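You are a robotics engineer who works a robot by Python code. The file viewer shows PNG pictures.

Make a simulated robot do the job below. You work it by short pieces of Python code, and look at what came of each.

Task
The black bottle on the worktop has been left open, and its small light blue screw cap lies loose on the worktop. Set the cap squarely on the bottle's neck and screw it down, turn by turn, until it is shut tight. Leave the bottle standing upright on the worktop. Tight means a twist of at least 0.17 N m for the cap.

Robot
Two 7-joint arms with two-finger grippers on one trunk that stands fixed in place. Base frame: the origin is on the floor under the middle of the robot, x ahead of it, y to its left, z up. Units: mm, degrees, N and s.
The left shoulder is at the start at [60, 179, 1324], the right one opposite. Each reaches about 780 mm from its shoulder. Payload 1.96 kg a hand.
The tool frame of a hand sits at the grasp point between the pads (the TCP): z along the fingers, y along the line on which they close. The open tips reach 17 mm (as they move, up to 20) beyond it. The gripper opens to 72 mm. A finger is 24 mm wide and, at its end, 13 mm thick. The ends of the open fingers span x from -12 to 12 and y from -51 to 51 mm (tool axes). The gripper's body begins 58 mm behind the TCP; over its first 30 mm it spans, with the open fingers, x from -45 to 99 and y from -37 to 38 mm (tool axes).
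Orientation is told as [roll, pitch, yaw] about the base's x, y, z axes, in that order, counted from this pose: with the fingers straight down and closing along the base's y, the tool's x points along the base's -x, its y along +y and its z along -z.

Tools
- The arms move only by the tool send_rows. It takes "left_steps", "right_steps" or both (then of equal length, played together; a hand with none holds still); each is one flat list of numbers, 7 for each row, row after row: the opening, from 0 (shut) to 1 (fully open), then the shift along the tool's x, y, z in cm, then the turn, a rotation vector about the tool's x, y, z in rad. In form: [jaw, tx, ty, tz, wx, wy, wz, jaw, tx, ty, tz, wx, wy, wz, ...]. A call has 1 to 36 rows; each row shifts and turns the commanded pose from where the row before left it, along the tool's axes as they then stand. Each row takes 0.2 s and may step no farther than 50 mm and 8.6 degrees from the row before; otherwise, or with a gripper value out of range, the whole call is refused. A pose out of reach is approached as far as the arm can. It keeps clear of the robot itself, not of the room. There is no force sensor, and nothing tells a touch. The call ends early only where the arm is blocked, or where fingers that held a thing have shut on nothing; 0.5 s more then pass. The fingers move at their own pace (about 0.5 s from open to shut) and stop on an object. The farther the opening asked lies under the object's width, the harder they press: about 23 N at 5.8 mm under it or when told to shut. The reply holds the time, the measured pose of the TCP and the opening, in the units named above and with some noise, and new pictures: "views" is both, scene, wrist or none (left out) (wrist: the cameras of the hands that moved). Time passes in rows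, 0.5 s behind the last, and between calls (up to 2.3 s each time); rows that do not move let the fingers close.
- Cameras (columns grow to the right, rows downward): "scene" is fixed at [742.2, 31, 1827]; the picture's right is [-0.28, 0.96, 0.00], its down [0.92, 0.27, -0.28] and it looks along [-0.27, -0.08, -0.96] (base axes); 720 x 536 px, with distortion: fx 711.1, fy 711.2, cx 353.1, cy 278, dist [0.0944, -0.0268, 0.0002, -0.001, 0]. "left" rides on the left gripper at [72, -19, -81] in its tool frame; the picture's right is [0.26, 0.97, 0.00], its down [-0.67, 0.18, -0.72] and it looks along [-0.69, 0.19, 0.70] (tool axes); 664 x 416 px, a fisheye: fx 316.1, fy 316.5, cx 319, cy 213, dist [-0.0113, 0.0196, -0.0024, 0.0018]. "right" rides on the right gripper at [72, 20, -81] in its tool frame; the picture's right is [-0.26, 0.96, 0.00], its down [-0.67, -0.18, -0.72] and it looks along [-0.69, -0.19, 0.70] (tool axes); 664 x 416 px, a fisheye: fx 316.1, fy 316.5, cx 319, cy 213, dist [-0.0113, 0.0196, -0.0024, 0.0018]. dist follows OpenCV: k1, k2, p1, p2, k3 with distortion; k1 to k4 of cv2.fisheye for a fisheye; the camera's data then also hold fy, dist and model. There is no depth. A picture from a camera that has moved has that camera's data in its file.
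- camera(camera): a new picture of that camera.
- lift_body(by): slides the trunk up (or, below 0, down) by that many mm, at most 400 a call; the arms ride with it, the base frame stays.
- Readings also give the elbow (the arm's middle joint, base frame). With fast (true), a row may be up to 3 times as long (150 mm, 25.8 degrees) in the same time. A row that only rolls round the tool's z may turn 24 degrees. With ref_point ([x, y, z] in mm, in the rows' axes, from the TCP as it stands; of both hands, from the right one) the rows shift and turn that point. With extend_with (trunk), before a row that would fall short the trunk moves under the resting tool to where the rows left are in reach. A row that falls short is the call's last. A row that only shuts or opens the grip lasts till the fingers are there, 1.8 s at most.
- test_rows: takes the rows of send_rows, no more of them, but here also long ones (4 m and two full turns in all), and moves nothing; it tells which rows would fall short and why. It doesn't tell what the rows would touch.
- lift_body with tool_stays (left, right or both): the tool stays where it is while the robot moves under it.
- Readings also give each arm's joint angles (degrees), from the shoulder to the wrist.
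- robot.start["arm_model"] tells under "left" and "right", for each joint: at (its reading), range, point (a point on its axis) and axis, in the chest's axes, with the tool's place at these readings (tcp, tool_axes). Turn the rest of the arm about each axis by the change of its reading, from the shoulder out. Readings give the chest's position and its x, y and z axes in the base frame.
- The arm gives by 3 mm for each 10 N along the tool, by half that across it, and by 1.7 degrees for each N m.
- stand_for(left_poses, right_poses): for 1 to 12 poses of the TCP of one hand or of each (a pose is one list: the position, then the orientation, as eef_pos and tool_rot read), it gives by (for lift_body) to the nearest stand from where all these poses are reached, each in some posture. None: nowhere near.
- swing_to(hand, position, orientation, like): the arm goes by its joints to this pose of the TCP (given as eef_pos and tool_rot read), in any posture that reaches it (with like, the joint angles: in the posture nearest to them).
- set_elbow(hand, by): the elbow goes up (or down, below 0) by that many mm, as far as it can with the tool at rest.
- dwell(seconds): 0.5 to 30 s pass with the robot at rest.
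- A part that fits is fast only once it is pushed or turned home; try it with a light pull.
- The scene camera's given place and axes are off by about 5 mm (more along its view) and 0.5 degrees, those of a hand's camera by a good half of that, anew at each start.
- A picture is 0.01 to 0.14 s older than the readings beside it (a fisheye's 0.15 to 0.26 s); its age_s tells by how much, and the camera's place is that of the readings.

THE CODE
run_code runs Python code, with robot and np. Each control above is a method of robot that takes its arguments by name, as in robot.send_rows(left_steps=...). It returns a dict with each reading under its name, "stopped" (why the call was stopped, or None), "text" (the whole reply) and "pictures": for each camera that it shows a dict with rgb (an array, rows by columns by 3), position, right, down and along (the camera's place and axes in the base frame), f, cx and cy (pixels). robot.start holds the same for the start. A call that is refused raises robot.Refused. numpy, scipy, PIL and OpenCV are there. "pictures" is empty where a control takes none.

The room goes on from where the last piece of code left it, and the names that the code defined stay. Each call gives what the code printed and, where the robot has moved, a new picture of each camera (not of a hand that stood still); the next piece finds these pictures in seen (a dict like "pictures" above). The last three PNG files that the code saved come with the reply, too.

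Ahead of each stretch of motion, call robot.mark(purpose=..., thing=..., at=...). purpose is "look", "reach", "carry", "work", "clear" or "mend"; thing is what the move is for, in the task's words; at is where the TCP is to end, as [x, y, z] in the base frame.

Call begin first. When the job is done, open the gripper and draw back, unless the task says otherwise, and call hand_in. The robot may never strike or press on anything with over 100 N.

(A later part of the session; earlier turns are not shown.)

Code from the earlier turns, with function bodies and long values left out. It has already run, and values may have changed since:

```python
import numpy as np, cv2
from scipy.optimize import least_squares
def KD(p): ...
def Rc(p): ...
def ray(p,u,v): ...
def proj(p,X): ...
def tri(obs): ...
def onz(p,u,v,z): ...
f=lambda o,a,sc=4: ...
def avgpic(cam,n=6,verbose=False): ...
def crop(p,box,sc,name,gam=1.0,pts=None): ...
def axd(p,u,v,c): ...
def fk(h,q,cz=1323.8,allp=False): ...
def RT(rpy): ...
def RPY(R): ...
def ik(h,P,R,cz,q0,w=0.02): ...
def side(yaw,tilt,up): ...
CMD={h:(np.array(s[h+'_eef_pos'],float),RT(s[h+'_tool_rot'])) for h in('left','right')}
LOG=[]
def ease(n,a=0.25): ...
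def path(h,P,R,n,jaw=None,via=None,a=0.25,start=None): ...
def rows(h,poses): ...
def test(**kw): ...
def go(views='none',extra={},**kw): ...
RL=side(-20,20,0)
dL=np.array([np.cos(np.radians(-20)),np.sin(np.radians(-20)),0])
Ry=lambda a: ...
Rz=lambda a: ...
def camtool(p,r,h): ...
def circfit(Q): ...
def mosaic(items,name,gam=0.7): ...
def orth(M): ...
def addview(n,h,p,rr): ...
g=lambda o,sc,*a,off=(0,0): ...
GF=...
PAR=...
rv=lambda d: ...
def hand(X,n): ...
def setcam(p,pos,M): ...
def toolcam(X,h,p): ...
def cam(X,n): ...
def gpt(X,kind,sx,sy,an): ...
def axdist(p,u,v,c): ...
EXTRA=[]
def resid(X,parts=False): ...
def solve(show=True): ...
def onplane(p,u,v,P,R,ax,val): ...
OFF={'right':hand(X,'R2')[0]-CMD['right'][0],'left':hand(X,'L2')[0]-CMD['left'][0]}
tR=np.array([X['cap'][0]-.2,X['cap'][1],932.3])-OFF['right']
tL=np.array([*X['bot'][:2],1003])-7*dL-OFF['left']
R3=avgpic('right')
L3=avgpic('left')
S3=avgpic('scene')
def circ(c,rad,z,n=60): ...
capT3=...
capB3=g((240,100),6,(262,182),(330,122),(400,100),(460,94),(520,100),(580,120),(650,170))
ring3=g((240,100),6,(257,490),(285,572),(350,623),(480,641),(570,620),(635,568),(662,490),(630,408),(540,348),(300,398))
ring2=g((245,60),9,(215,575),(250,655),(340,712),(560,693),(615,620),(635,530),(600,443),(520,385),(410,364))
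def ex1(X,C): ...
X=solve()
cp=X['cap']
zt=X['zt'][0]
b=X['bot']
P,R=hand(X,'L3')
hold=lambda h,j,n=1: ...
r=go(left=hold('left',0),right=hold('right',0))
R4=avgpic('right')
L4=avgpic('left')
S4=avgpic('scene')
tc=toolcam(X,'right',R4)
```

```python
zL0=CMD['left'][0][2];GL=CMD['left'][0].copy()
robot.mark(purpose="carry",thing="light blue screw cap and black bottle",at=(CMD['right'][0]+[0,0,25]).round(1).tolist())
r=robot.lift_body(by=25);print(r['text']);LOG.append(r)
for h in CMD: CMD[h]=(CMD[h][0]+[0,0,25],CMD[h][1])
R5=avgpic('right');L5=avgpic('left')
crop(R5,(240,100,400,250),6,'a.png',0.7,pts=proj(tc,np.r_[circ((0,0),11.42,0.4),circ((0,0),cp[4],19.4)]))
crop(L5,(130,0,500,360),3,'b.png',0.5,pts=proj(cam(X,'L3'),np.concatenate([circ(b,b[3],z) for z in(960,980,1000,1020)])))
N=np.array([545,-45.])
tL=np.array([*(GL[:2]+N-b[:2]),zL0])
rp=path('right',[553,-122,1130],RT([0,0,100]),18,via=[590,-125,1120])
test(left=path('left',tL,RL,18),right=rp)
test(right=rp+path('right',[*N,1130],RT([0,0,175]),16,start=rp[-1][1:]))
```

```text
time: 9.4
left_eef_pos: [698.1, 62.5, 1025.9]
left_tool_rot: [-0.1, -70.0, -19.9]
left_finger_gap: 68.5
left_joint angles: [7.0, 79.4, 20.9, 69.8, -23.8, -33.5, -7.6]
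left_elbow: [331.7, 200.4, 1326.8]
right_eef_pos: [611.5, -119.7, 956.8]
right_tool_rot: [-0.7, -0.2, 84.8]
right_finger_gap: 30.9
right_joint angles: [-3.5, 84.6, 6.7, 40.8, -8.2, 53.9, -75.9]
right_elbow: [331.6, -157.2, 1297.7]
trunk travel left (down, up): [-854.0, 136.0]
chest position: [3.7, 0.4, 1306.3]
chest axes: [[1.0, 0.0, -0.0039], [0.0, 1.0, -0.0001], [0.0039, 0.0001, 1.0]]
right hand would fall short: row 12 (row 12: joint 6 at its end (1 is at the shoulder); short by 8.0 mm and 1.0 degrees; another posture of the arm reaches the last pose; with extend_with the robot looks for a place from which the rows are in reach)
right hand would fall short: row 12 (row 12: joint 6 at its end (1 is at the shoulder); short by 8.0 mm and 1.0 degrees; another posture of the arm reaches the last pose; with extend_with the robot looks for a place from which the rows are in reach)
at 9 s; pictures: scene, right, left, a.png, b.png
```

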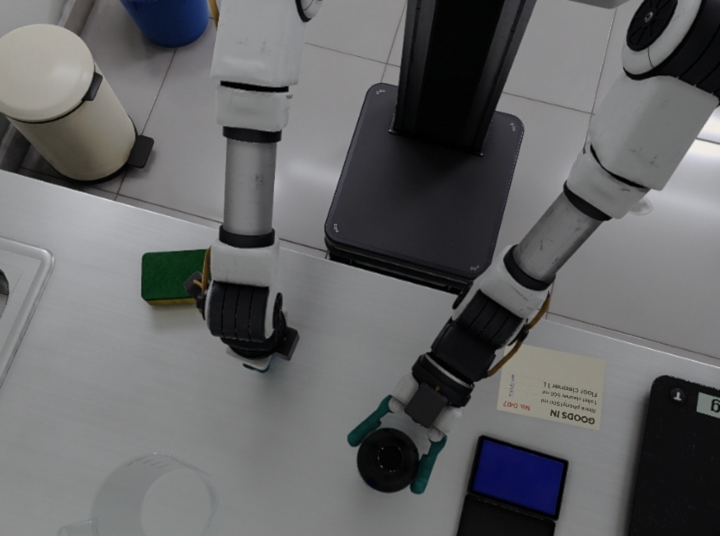

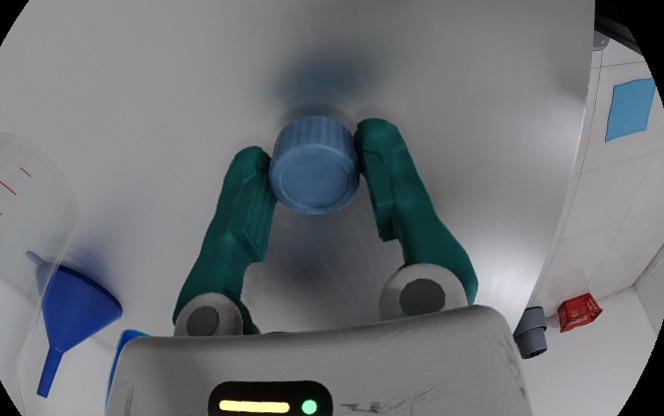

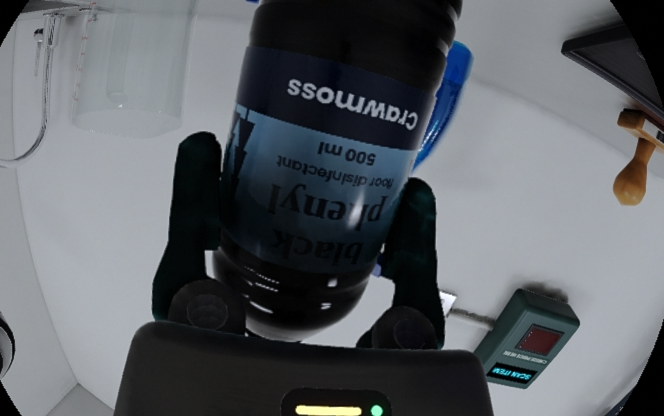

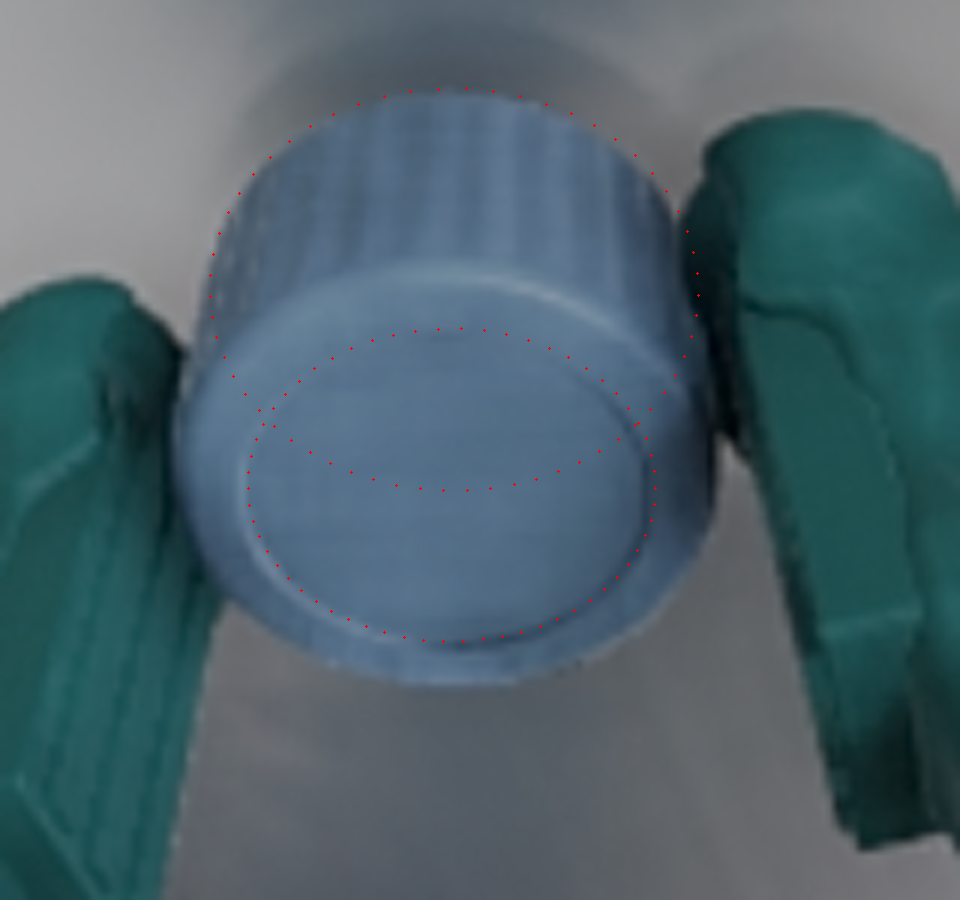

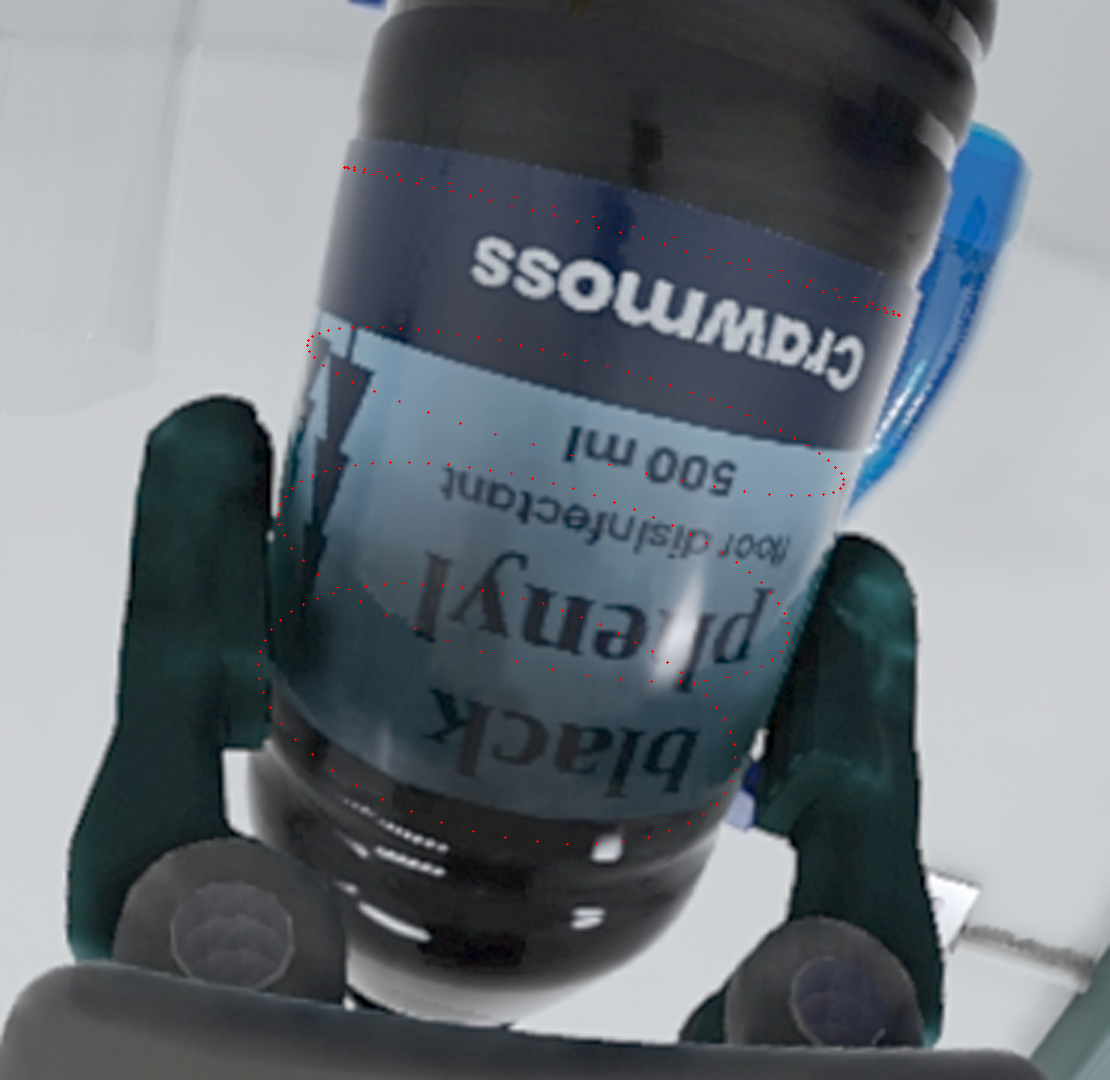

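```python
N=np.array([538,-48.])
tL=np.array([*(GL[:2]+N-b[:2]),zL0-0.8])
lp=path('left',tL,RL,17,via=tL+[12,8,27],a=0.35)
rp=path('right',[541,-125,1128],RT([0,0,100]),13);rp+=[rp[-1]]*4
t1=robot.test_rows(left_steps=rows('left',lp),right_steps=rows('right',rp))['text'];print(t1)
t2=robot.test_rows(right_steps=rows('right',rp+path('right',[*N,1130],RT([0,0,175]),16,start=rp[-1][1:])))['text'];print(t2)
if 'every row' in t1 and 'every row' in t2:
    robot.mark(purpose="carry",thing="black bottle and light blue screw cap",at=tL.round(1).tolist())
    r=go(left=lp,right=rp)
    R6=avgpic('right',10);L6=avgpic('left');S6=avgpic('scene')
    addview('R6','right',R6,r);addview('L6','left',L6,r)
    crop(R6,(200,130,440,350),5,'a.png',0.5,pts=proj(cam(X,'R6'),circ(N,12.3,b[2],24)))
    crop(S6,(240,200,440,360),5,'b.png',0.5,pts=proj(cam(X,'S'),circ(N,12.3,b[2],24)))
```

```text
every row is in reach
every row is in reach
time: 13.0
left_eef_pos: [529.5, -46.3, 1002.2]
left_tool_rot: [-0.1, -70.1, -19.9]
left_finger_gap: 68.5
left_joint angles: [-5.3, 73.5, 22.9, 102.9, 0.6, -63.8, -23.5]
left_elbow: [326.8, 139.7, 1352.4]
right_eef_pos: [540.8, -126.0, 1128.4]
right_tool_rot: [0.1, -0.1, 100.3]
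right_finger_gap: 30.9
right_joint angles: [2.0, 43.9, 11.8, 84.1, -10.2, 53.0, -87.4]
right_elbow: [271.2, -182.9, 1476.8]
left joints allow a turn about the tool's z of: [220.0, -170.0]
right joints allow a turn about the tool's z of: [280.0, -90.0]
trunk travel left (down, up): [-854.0, 136.0]
chest position: [3.4, -0.7, 1307.5]
chest axes: [[1.0, 0.0, -0.0028], [0.0, 1.0, 0.0004], [0.0028, -0.0004, 1.0]]
cmd left [ 533.06  -45.29 1000.37] [ -0. -70. -20.]
cmd right [ 541. -125. 1128.] [  0.   0. 100.]
R6 [ 540.48 -126.24 1127.88] [ -0.    -0.12 100.29]
L6 [ 530.01  -46.06 1003.06] [ -0.07 -70.1  -19.91]
at 13 s; pictures: scene, right, left, a.png, b.png
```

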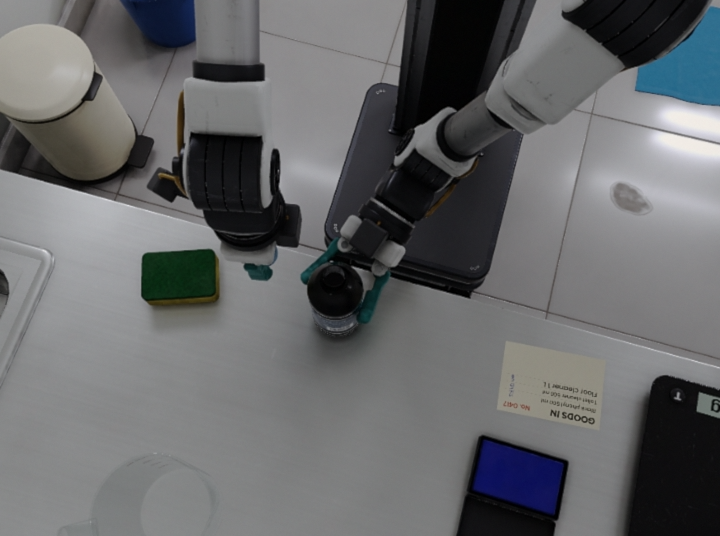

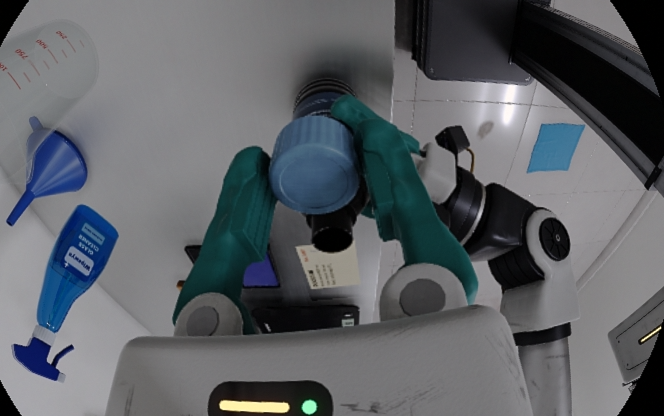

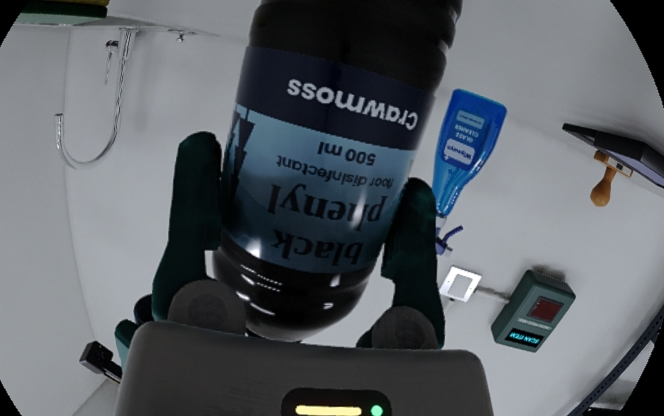

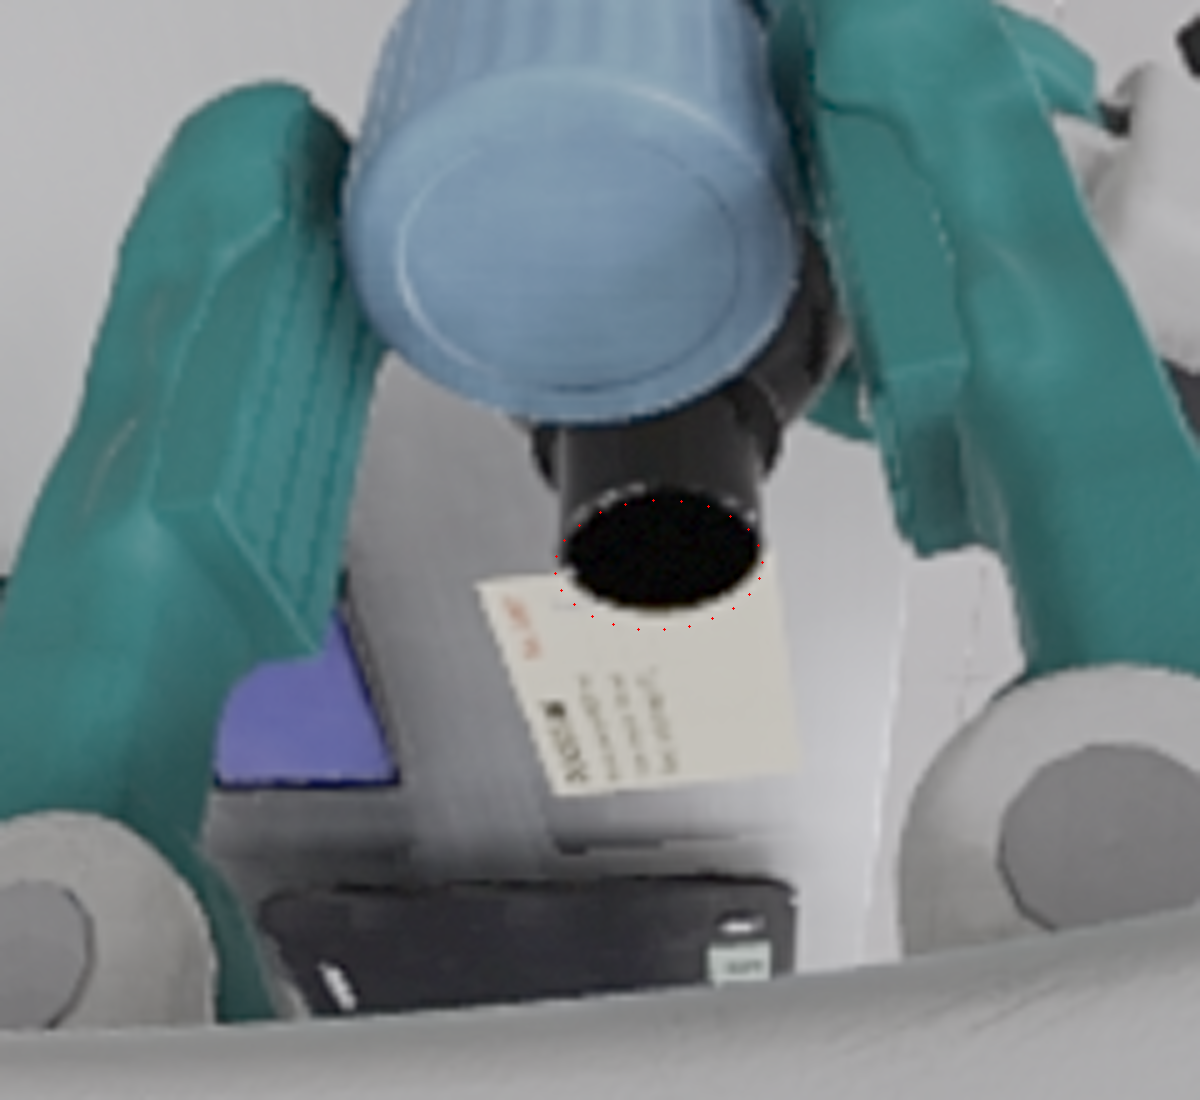

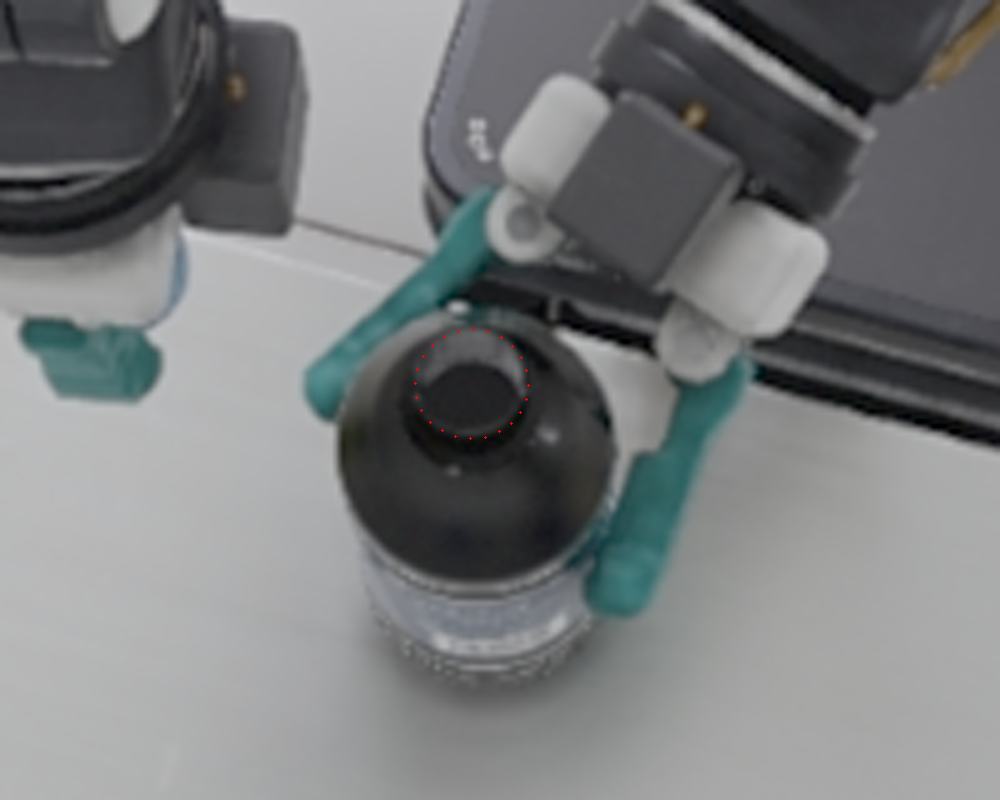

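```python
crop(R6,(285,200,370,295),11,'a.png',0.6)
crop(S6,(305,252,368,315),14,'b.png',0.5)
```

```text
at 13 s; pictures: a.png, b.png
```

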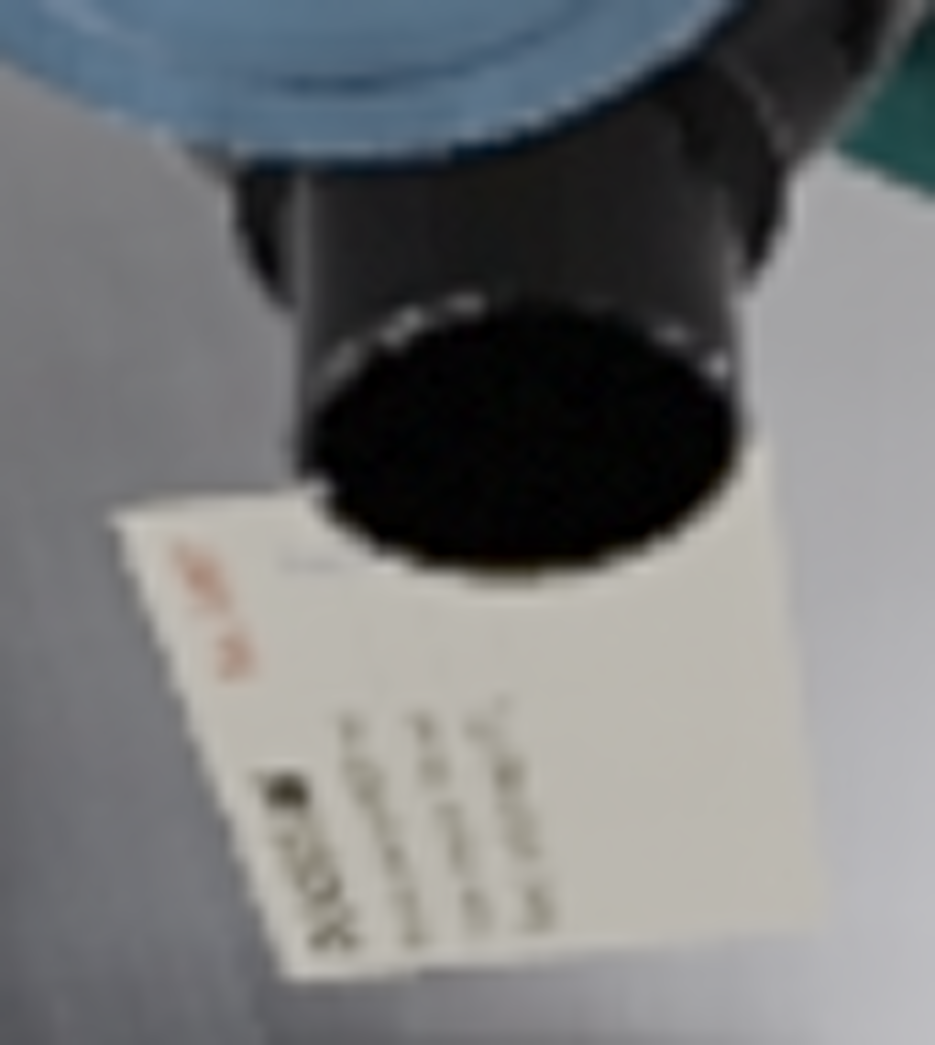

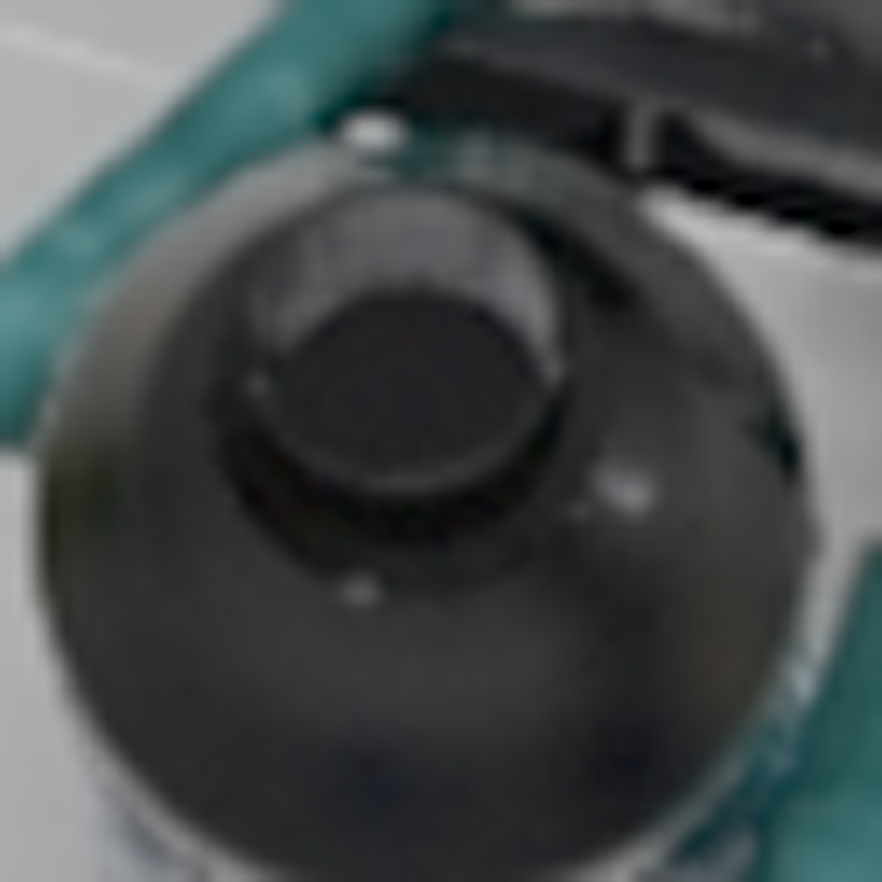

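```python
for n in('R6','L6'): PAR[n]=(np.zeros(6),[.7,.7,.7,.07,.07,.07])
PAR['nk']=([538,-48,1091,12.],None)
rim6=g((285,200),11,(298,455),(345,525),(430,567),(520,579),(620,562),(700,512),(744,430),(720,365),(675,332),(470,302),(405,322),(345,360))
rimS=g((305,252),14,(248,335),(258,385),(310,460),(410,492),(500,455),(556,370),(560,300),(500,210),(410,183),(320,212))
GF+=[('S','L6','piv',-1,-1,None,g((240,200),5,(523,220)),.6),('S','L6','piv',-1,1,None,g((240,200),5,(700,339)),.8)]
def ex2(X,C):
    k=X['nk'];zt=X['zt'][0];b=X['bot']
    d=lambda n,pts,z:np.array([np.linalg.norm(onz(C[n],*a,z)[:2]-k[:2]) for a in pts])
    cc=(proj(C['R6'],np.c_[X['card'].reshape(4,2),[zt+.3]*4][1:])-g((285,200),11,(828,928),(283,985),(108,510))).ravel()/.5
    P3,R3_=hand(X,'L3');P6,R6_=hand(X,'L6')
    return np.r_[(d('R6',rim6,k[2])-k[3])/.4,(d('S',rimS,k[2])-k[3]+.4)/.7,cc,((k[:3]-P6)-(b[:3]-P3))/[1,1,.5],(k[2]-b[2])/.5]
EXTRA.append(ex2)
X=solve()
print(hand(X,'R6')[0]-CMD['right'][0],hand(X,'L6')[0]-CMD['left'][0])
```

```text
S [-1.09  1.33  3.39  0.03 -0.24 -0.34] +- [2.17 2.03 1.9  0.14 0.15 0.1 ]
mright [-6.2  -0.83 -0.09 -0.04 -0.18 -0.31] +- [0.42 0.22 0.71 0.07 0.09 0.09]
mleft [ 2.48  1.49 -0.68 -0.3   0.27 -0.26] +- [0.49 0.27 0.7  0.09 0.12 0.11]
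zt [911.17] +- [1.15]
card [510.87 172.42 499.44 300.34 589.83 308.68 600.78 180.06] +- [0.62 0.7  0.74 0.96 0.79 0.99 0.67 0.73]
ink [641.33 169.89 641.71 269.58 705.18 270.93 704.46 170.53 924.54] +- [0.82 0.82 0.9  1.   0.97 1.03 0.89 0.85 1.25]
cap [ 609.9  -119.44   18.86   15.18   15.62] +- [0.42 0.47 0.51 0.12 0.23]
bot [ 705.18   59.03 1090.45   32.19] +- [0.57 0.45 0.86 0.16]
pad [  7.65  28.65 -22.72] +- [0.09 0.18 0.74]
piv [  8.59  24.9  -51.4 ] +- [0.4  0.22 0.69]
a54 [8.55] +- [0.25]
R0 [-0.07  0.6  -0.46 -0.01  0.03  0.02] +- [0.57 0.54 0.57 0.06 0.06 0.06]
R1 [ 0.31  0.15  0.27  0.02 -0.02 -0.  ] +- [0.59 0.61 0.61 0.06 0.06 0.06]
R2 [-0.18  0.    0.07  0.   -0.01 -0.01] +- [0.39 0.42 0.48 0.07 0.07 0.07]
L0 [-0.05  0.16  0.42 -0.03 -0.01  0.03] +- [0.64 0.61 0.61 0.07 0.07 0.07]
L2 [ 0.23 -0.18 -0.98  0.03  0.01  0.04] +- [0.48 0.42 0.54 0.07 0.07 0.07]
R3 [-0.35 -0.4   0.01  0.    0.01  0.  ] +- [0.39 0.46 0.5  0.07 0.07 0.07]
L3 [ 0.29 -0.58 -0.09 -0.   -0.   -0.  ] +- [0.54 0.43 0.56 0.07 0.07 0.07]
ring [11.46] +- [0.09]
R6 [-0.2   0.2   0.61  0.   -0.   -0.  ] +- [0.46 0.61 0.57 0.06 0.07 0.06]
L6 [ 0.05  0.01  0.15 -0.    0.    0.  ] +- [0.51 0.49 0.56 0.07 0.07 0.07]
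nk [ 537.29  -48.84 1090.09   12.13] +- [0.44 0.47 0.88 0.12]
prior 0.51 2.07
card 0.51 1.38
ink 0.59 1.51
capc 0.63 1.2
neck 0.42 0.84
capT 0.93 1.69
capS 0.68 0.8
capB 0.46 0.72
silL 0.56 0.98
silR 0.64 0.86
silR2 0.33 0.5
silS 0.28 0.54
ntopL 1.39 1.74
grip 0.6 1.43
gap 1.9 1.9
x0 0.79 2.12
x1 0.59 1.2
[-0.72 -1.03  0.49] [-3.   -0.77  2.84]
at 13 s; pictures: none, as the robot has not moved
```

```python
OFF['right']=hand(X,'R6')[0]-CMD['right'][0]
tR=np.array([*X['nk'][:2],1127])-OFF['right']
rp=path('right',tR,RT([0,0,184]),14)
t1=robot.test_rows(right_steps=rows('right',rp))['text'];print(t1)
if 'every row' in t1:
    robot.mark(purpose="carry",thing="light blue screw cap",at=tR.round(1).tolist())
    r=go(right=rp)
    R7=avgpic('right',12);S7=avgpic('scene');addview('R7','right',R7,r);k=X['nk']
    crop(R7,(230,20,400,190),6,'a.png',0.45,pts=proj(cam(X,'R7'),np.r_[circ(k,12.1,k[2],24),circ(k,32.4,k[2]-52,40)]))
```

```text
every row is in reach
time: 16.1
left_eef_pos: [529.1, -45.8, 1002.1]
left_tool_rot: [-0.2, -70.1, -19.9]
left_finger_gap: 68.5
left_joint angles: [-5.4, 73.7, 22.9, 102.8, 0.5, -63.9, -23.5]
left_elbow: [323.9, 140.9, 1355.7]
right_eef_pos: [537.2, -48.0, 1126.8]
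right_tool_rot: [-0.2, 0.0, -176.0]
right_finger_gap: 30.9
right_joint angles: [-4.4, 46.9, 16.1, 80.3, -14.2, 54.7, -160.1]
right_elbow: [275.1, -151.6, 1470.8]
right joints allow a turn about the tool's z of: [350.0, -10.0]
trunk travel left (down, up): [-854.0, 136.0]
chest position: [3.4, -0.8, 1308.9]
chest axes: [[1.0, 0.0, -0.0025], [0.0, 1.0, 0.0001], [0.0025, -0.0001, 1.0]]
cmd left [ 533.06  -45.29 1000.37] [ -0. -70. -20.]
cmd right [ 538.    -47.81 1126.51] [   0.    0. -176.]
R7 [ 536.46  -48.16 1126.66] [  -0.2    -0.04 -175.99]
at 16 s; pictures: scene, right, a.png
```

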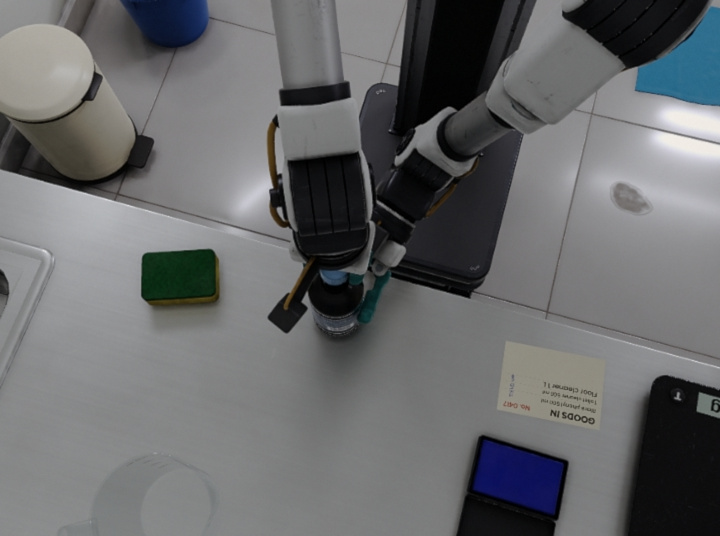

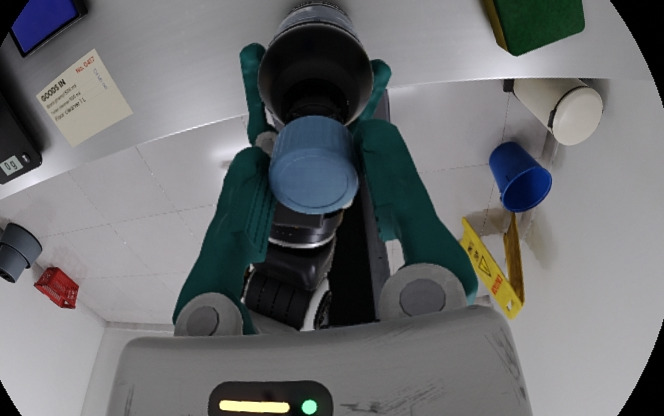

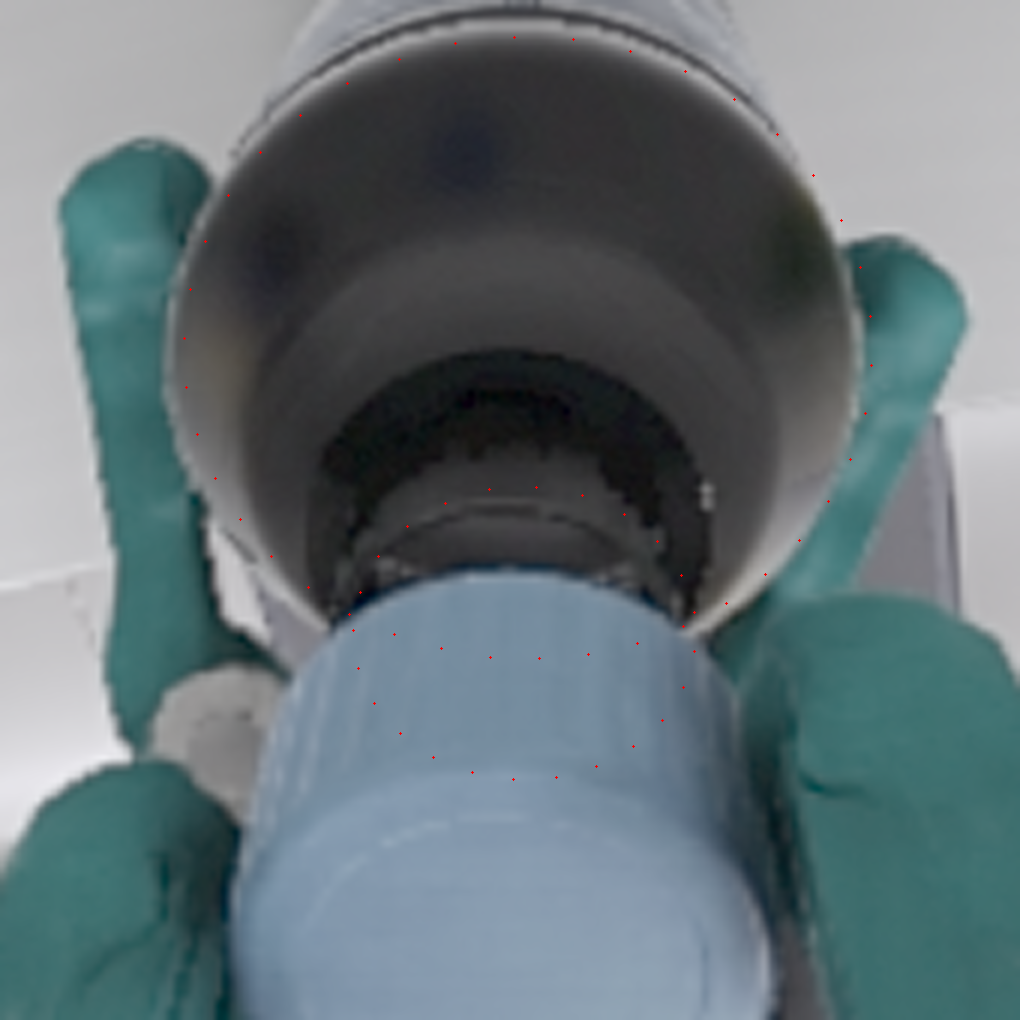

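```python
PAR['R7']=(np.zeros(6),[.7,.7,.7,.07,.07,.07]);PAR['fl']=([15.3,14.5],None)
fl7=g((230,20),6,(305,560),(325,455),(400,375),(510,348),(620,378),(690,455),(712,540))
def zat(p,a,c):
    o,d=ray(p,*a);return o[2]+d[2]*((c[:2]-o[:2])@d[:2])/(d[:2]@d[:2])
def ex3(X,C):
    k=X['nk'];b=X['bot'];fr,fd=X['fl']
    d=lambda n,pts,z:np.array([np.linalg.norm(onz(C[n],*a,z)[:2]-k[:2]) for a in pts])
    return np.r_[(d('R7',fl7,k[2]-fd)-fr)/.3,(d('R7',g((230,20),6,(380,572),(510,499),(628,572)),k[2])-k[3]+.3)/.5,
      np.array([abs(axdist(C['R7'],*a,k))-b[3]-.3 for a in g((230,20),6,(167,340),(860,340))])/.5,
      np.array([abs(axdist(C['R6'],*a,k))-fr for a in g((285,200),11,(235,215),(787,190))])/.4,
      np.array([abs(axdist(C['L2'],*a,b))-fr for a in g((140,0),4,(505,820),(678,855))])/.4,
      np.array([zat(C['L2'],a,b)-(b[2]-fd) for a in g((140,0),4,(505,820),(678,855))])/1.,
      ((hand(X,'R7')[0]-hand(X,'R6')[0])-(np.array([538.,-47.81,1126.51])-[541,-125,1128]))/.6]
EXTRA.append(ex3)
X=solve(False)
for n in('nk','fl','mright','R7','R6','bot','zt'):print(n,X[n])
print(resid(X,True)['x2'])
P,R=hand(X,'R7');k=X['nk'];print('hand',P,'neck-hand',k[:3]-P,'in tool',R.T@(k[:3]-P))
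tc=toolcam(X,'right',R7)
ring5=g((240,100),6,(243,490),(272,570),(335,620),(470,643),(560,620),(620,570),(646,490),(612,405))
def capfit(ring):
    r_=least_squares(lambda x:[np.linalg.norm(onz(tc,*a,x[2])[:2]-x[:2])-X['ring'][0] for a in ring],[0,0,0.]);return r_.x
print('cap top in tool',capfit(ring5),circfit([onz(tc,*a,0.7) for a in ring5]))
print('bottom',circfit([onz(tc,*a,19.7) for a in g((240,100),6,(222,240),(270,163),(340,117),(450,92),(550,108),(630,158),(675,220))]))
crop(R7,(270,65,360,135),11,'a.png',0.45,pts=proj(cam(X,'R7'),np.r_[circ(k,k[3],k[2],24),circ(k,X['fl'][0],k[2]-X['fl'][1],40)]))
crop(S7,(295,245,385,345),10,'b.png',0.6)
```

```text
nk [ 536.91  -48.3  1090.14   12.1 ]
fl [16.06 18.41]
mright [-6.13 -0.84 -0.51 -0.06 -0.16 -0.33]
R7 [ 0.62 -1.    0.27 -0.01 -0.01 -0.  ]
R6 [-0.52  0.25  0.78  0.01 -0.   -0.01]
bot [ 704.74   59.32 1090.67   32.05]
zt [911.32]
[ 1.28 -0.18  0.75  0.74  0.6  -0.54  0.41 -1.82  0.88 -2.01 -2.67 -1.64 -0.13 -0.66 -1.31 -1.96  1.11 -0.02  0.2  -0.59 -0.39]
hand [ 537.09  -49.15 1126.93] neck-hand [ -0.18   0.85 -36.79] in tool [-0.1  -0.74 36.8 ]
cap top in tool [-0.86 -0.6   1.07] (array([-0.56, -0.52, 11.43]), np.float64(0.05717951077148424))
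bottom (array([ 0.03, -0.01, 15.25]), np.float64(0.05235668968292672))
at 16 s; pictures: a.png, b.png
```

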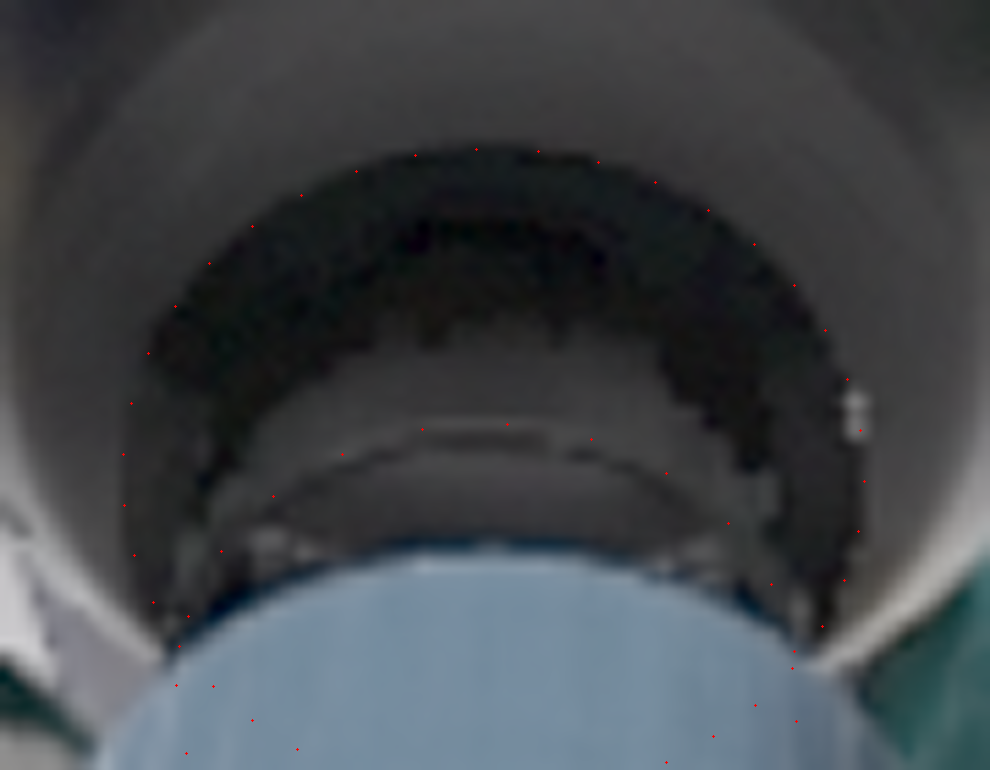

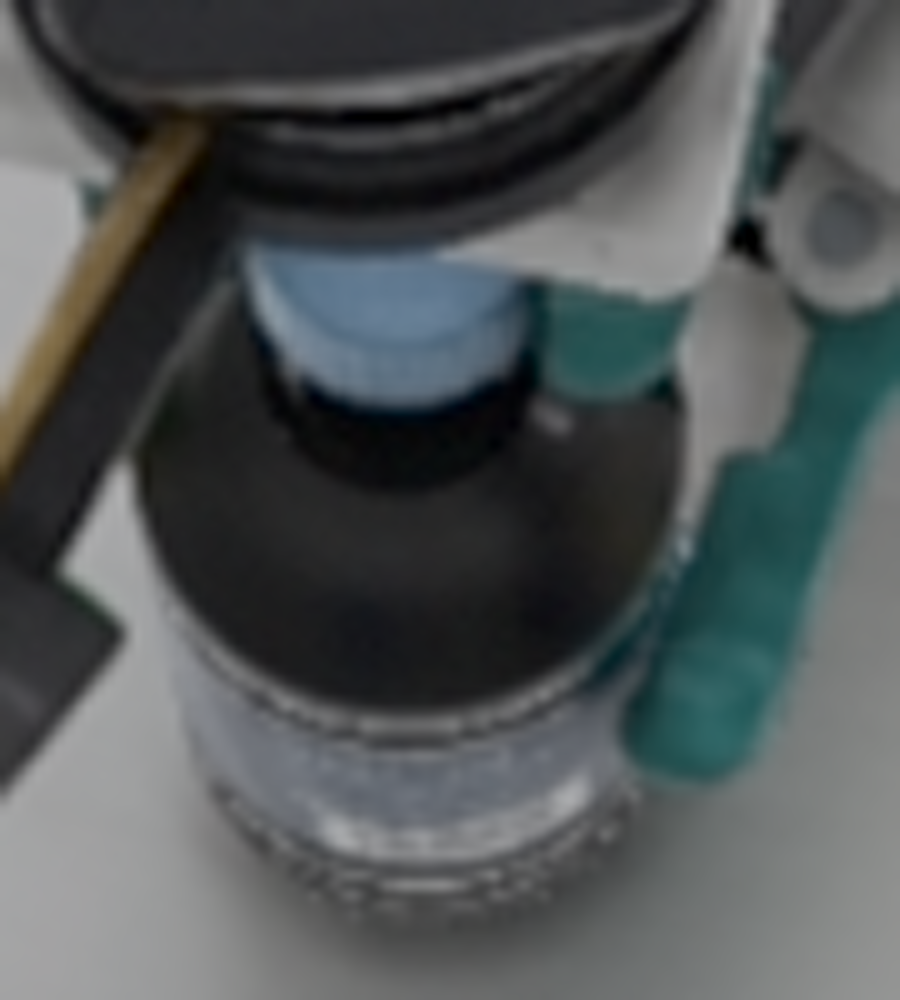

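```python
H7=CMD['right'][0].copy()
tR=H7+[0.2,0.4,-28.5]
robot.mark(purpose="carry",thing="light blue screw cap",at=tR.round(1).tolist())
r=go(right=path('right',tR,RT([0,0,184]),7,a=0.4))
R8=avgpic('right',12);S8=avgpic('scene');L8=avgpic('left')
def over(p,dz,name,c=(-.3,-.35)):
    z=36.8-dz
    crop(p,(230,20,400,225),5,name,0.45,pts=proj(tc,np.r_[circ(c,16.06,z+18.41,40),circ(c,32.4,z+52,40),circ((-.56,-.52),11.43,.7,24)]))
over(R8,28.5,'a.png');over(R7,0,'b.png',(-.1,-.74))
crop(S8,(295,245,385,345),10,'c.png',0.6)
```

```text
time: 17.9
left_eef_pos: [529.5, -45.3, 1001.7]
left_tool_rot: [-0.4, -70.0, -19.4]
left_finger_gap: 68.5
left_joint angles: [-5.3, 73.7, 22.9, 102.8, 0.5, -63.8, -23.4]
left_elbow: [323.9, 140.9, 1355.7]
right_eef_pos: [536.3, -48.0, 1097.9]
right_tool_rot: [-0.3, -0.1, -176.2]
right_finger_gap: 30.4
right_joint angles: [-4.6, 50.3, 15.7, 80.2, -15.1, 51.4, -159.5]
right_elbow: [287.4, -151.2, 1458.3]
right joints allow a turn about the tool's z of: [360.0, -20.0]
trunk travel left (down, up): [-854.0, 136.0]
chest position: [3.6, -0.9, 1308.8]
chest axes: [[1.0, 0.0, -0.0027], [0.0, 1.0, 0.0001], [0.0027, -0.0001, 1.0]]
cmd left [ 533.06  -45.29 1000.37] [ -0. -70. -20.]
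cmd right [ 538.2   -47.41 1098.01] [   0.    0. -176.]
at 18 s; pictures: scene, right, a.png, b.png, c.png
```

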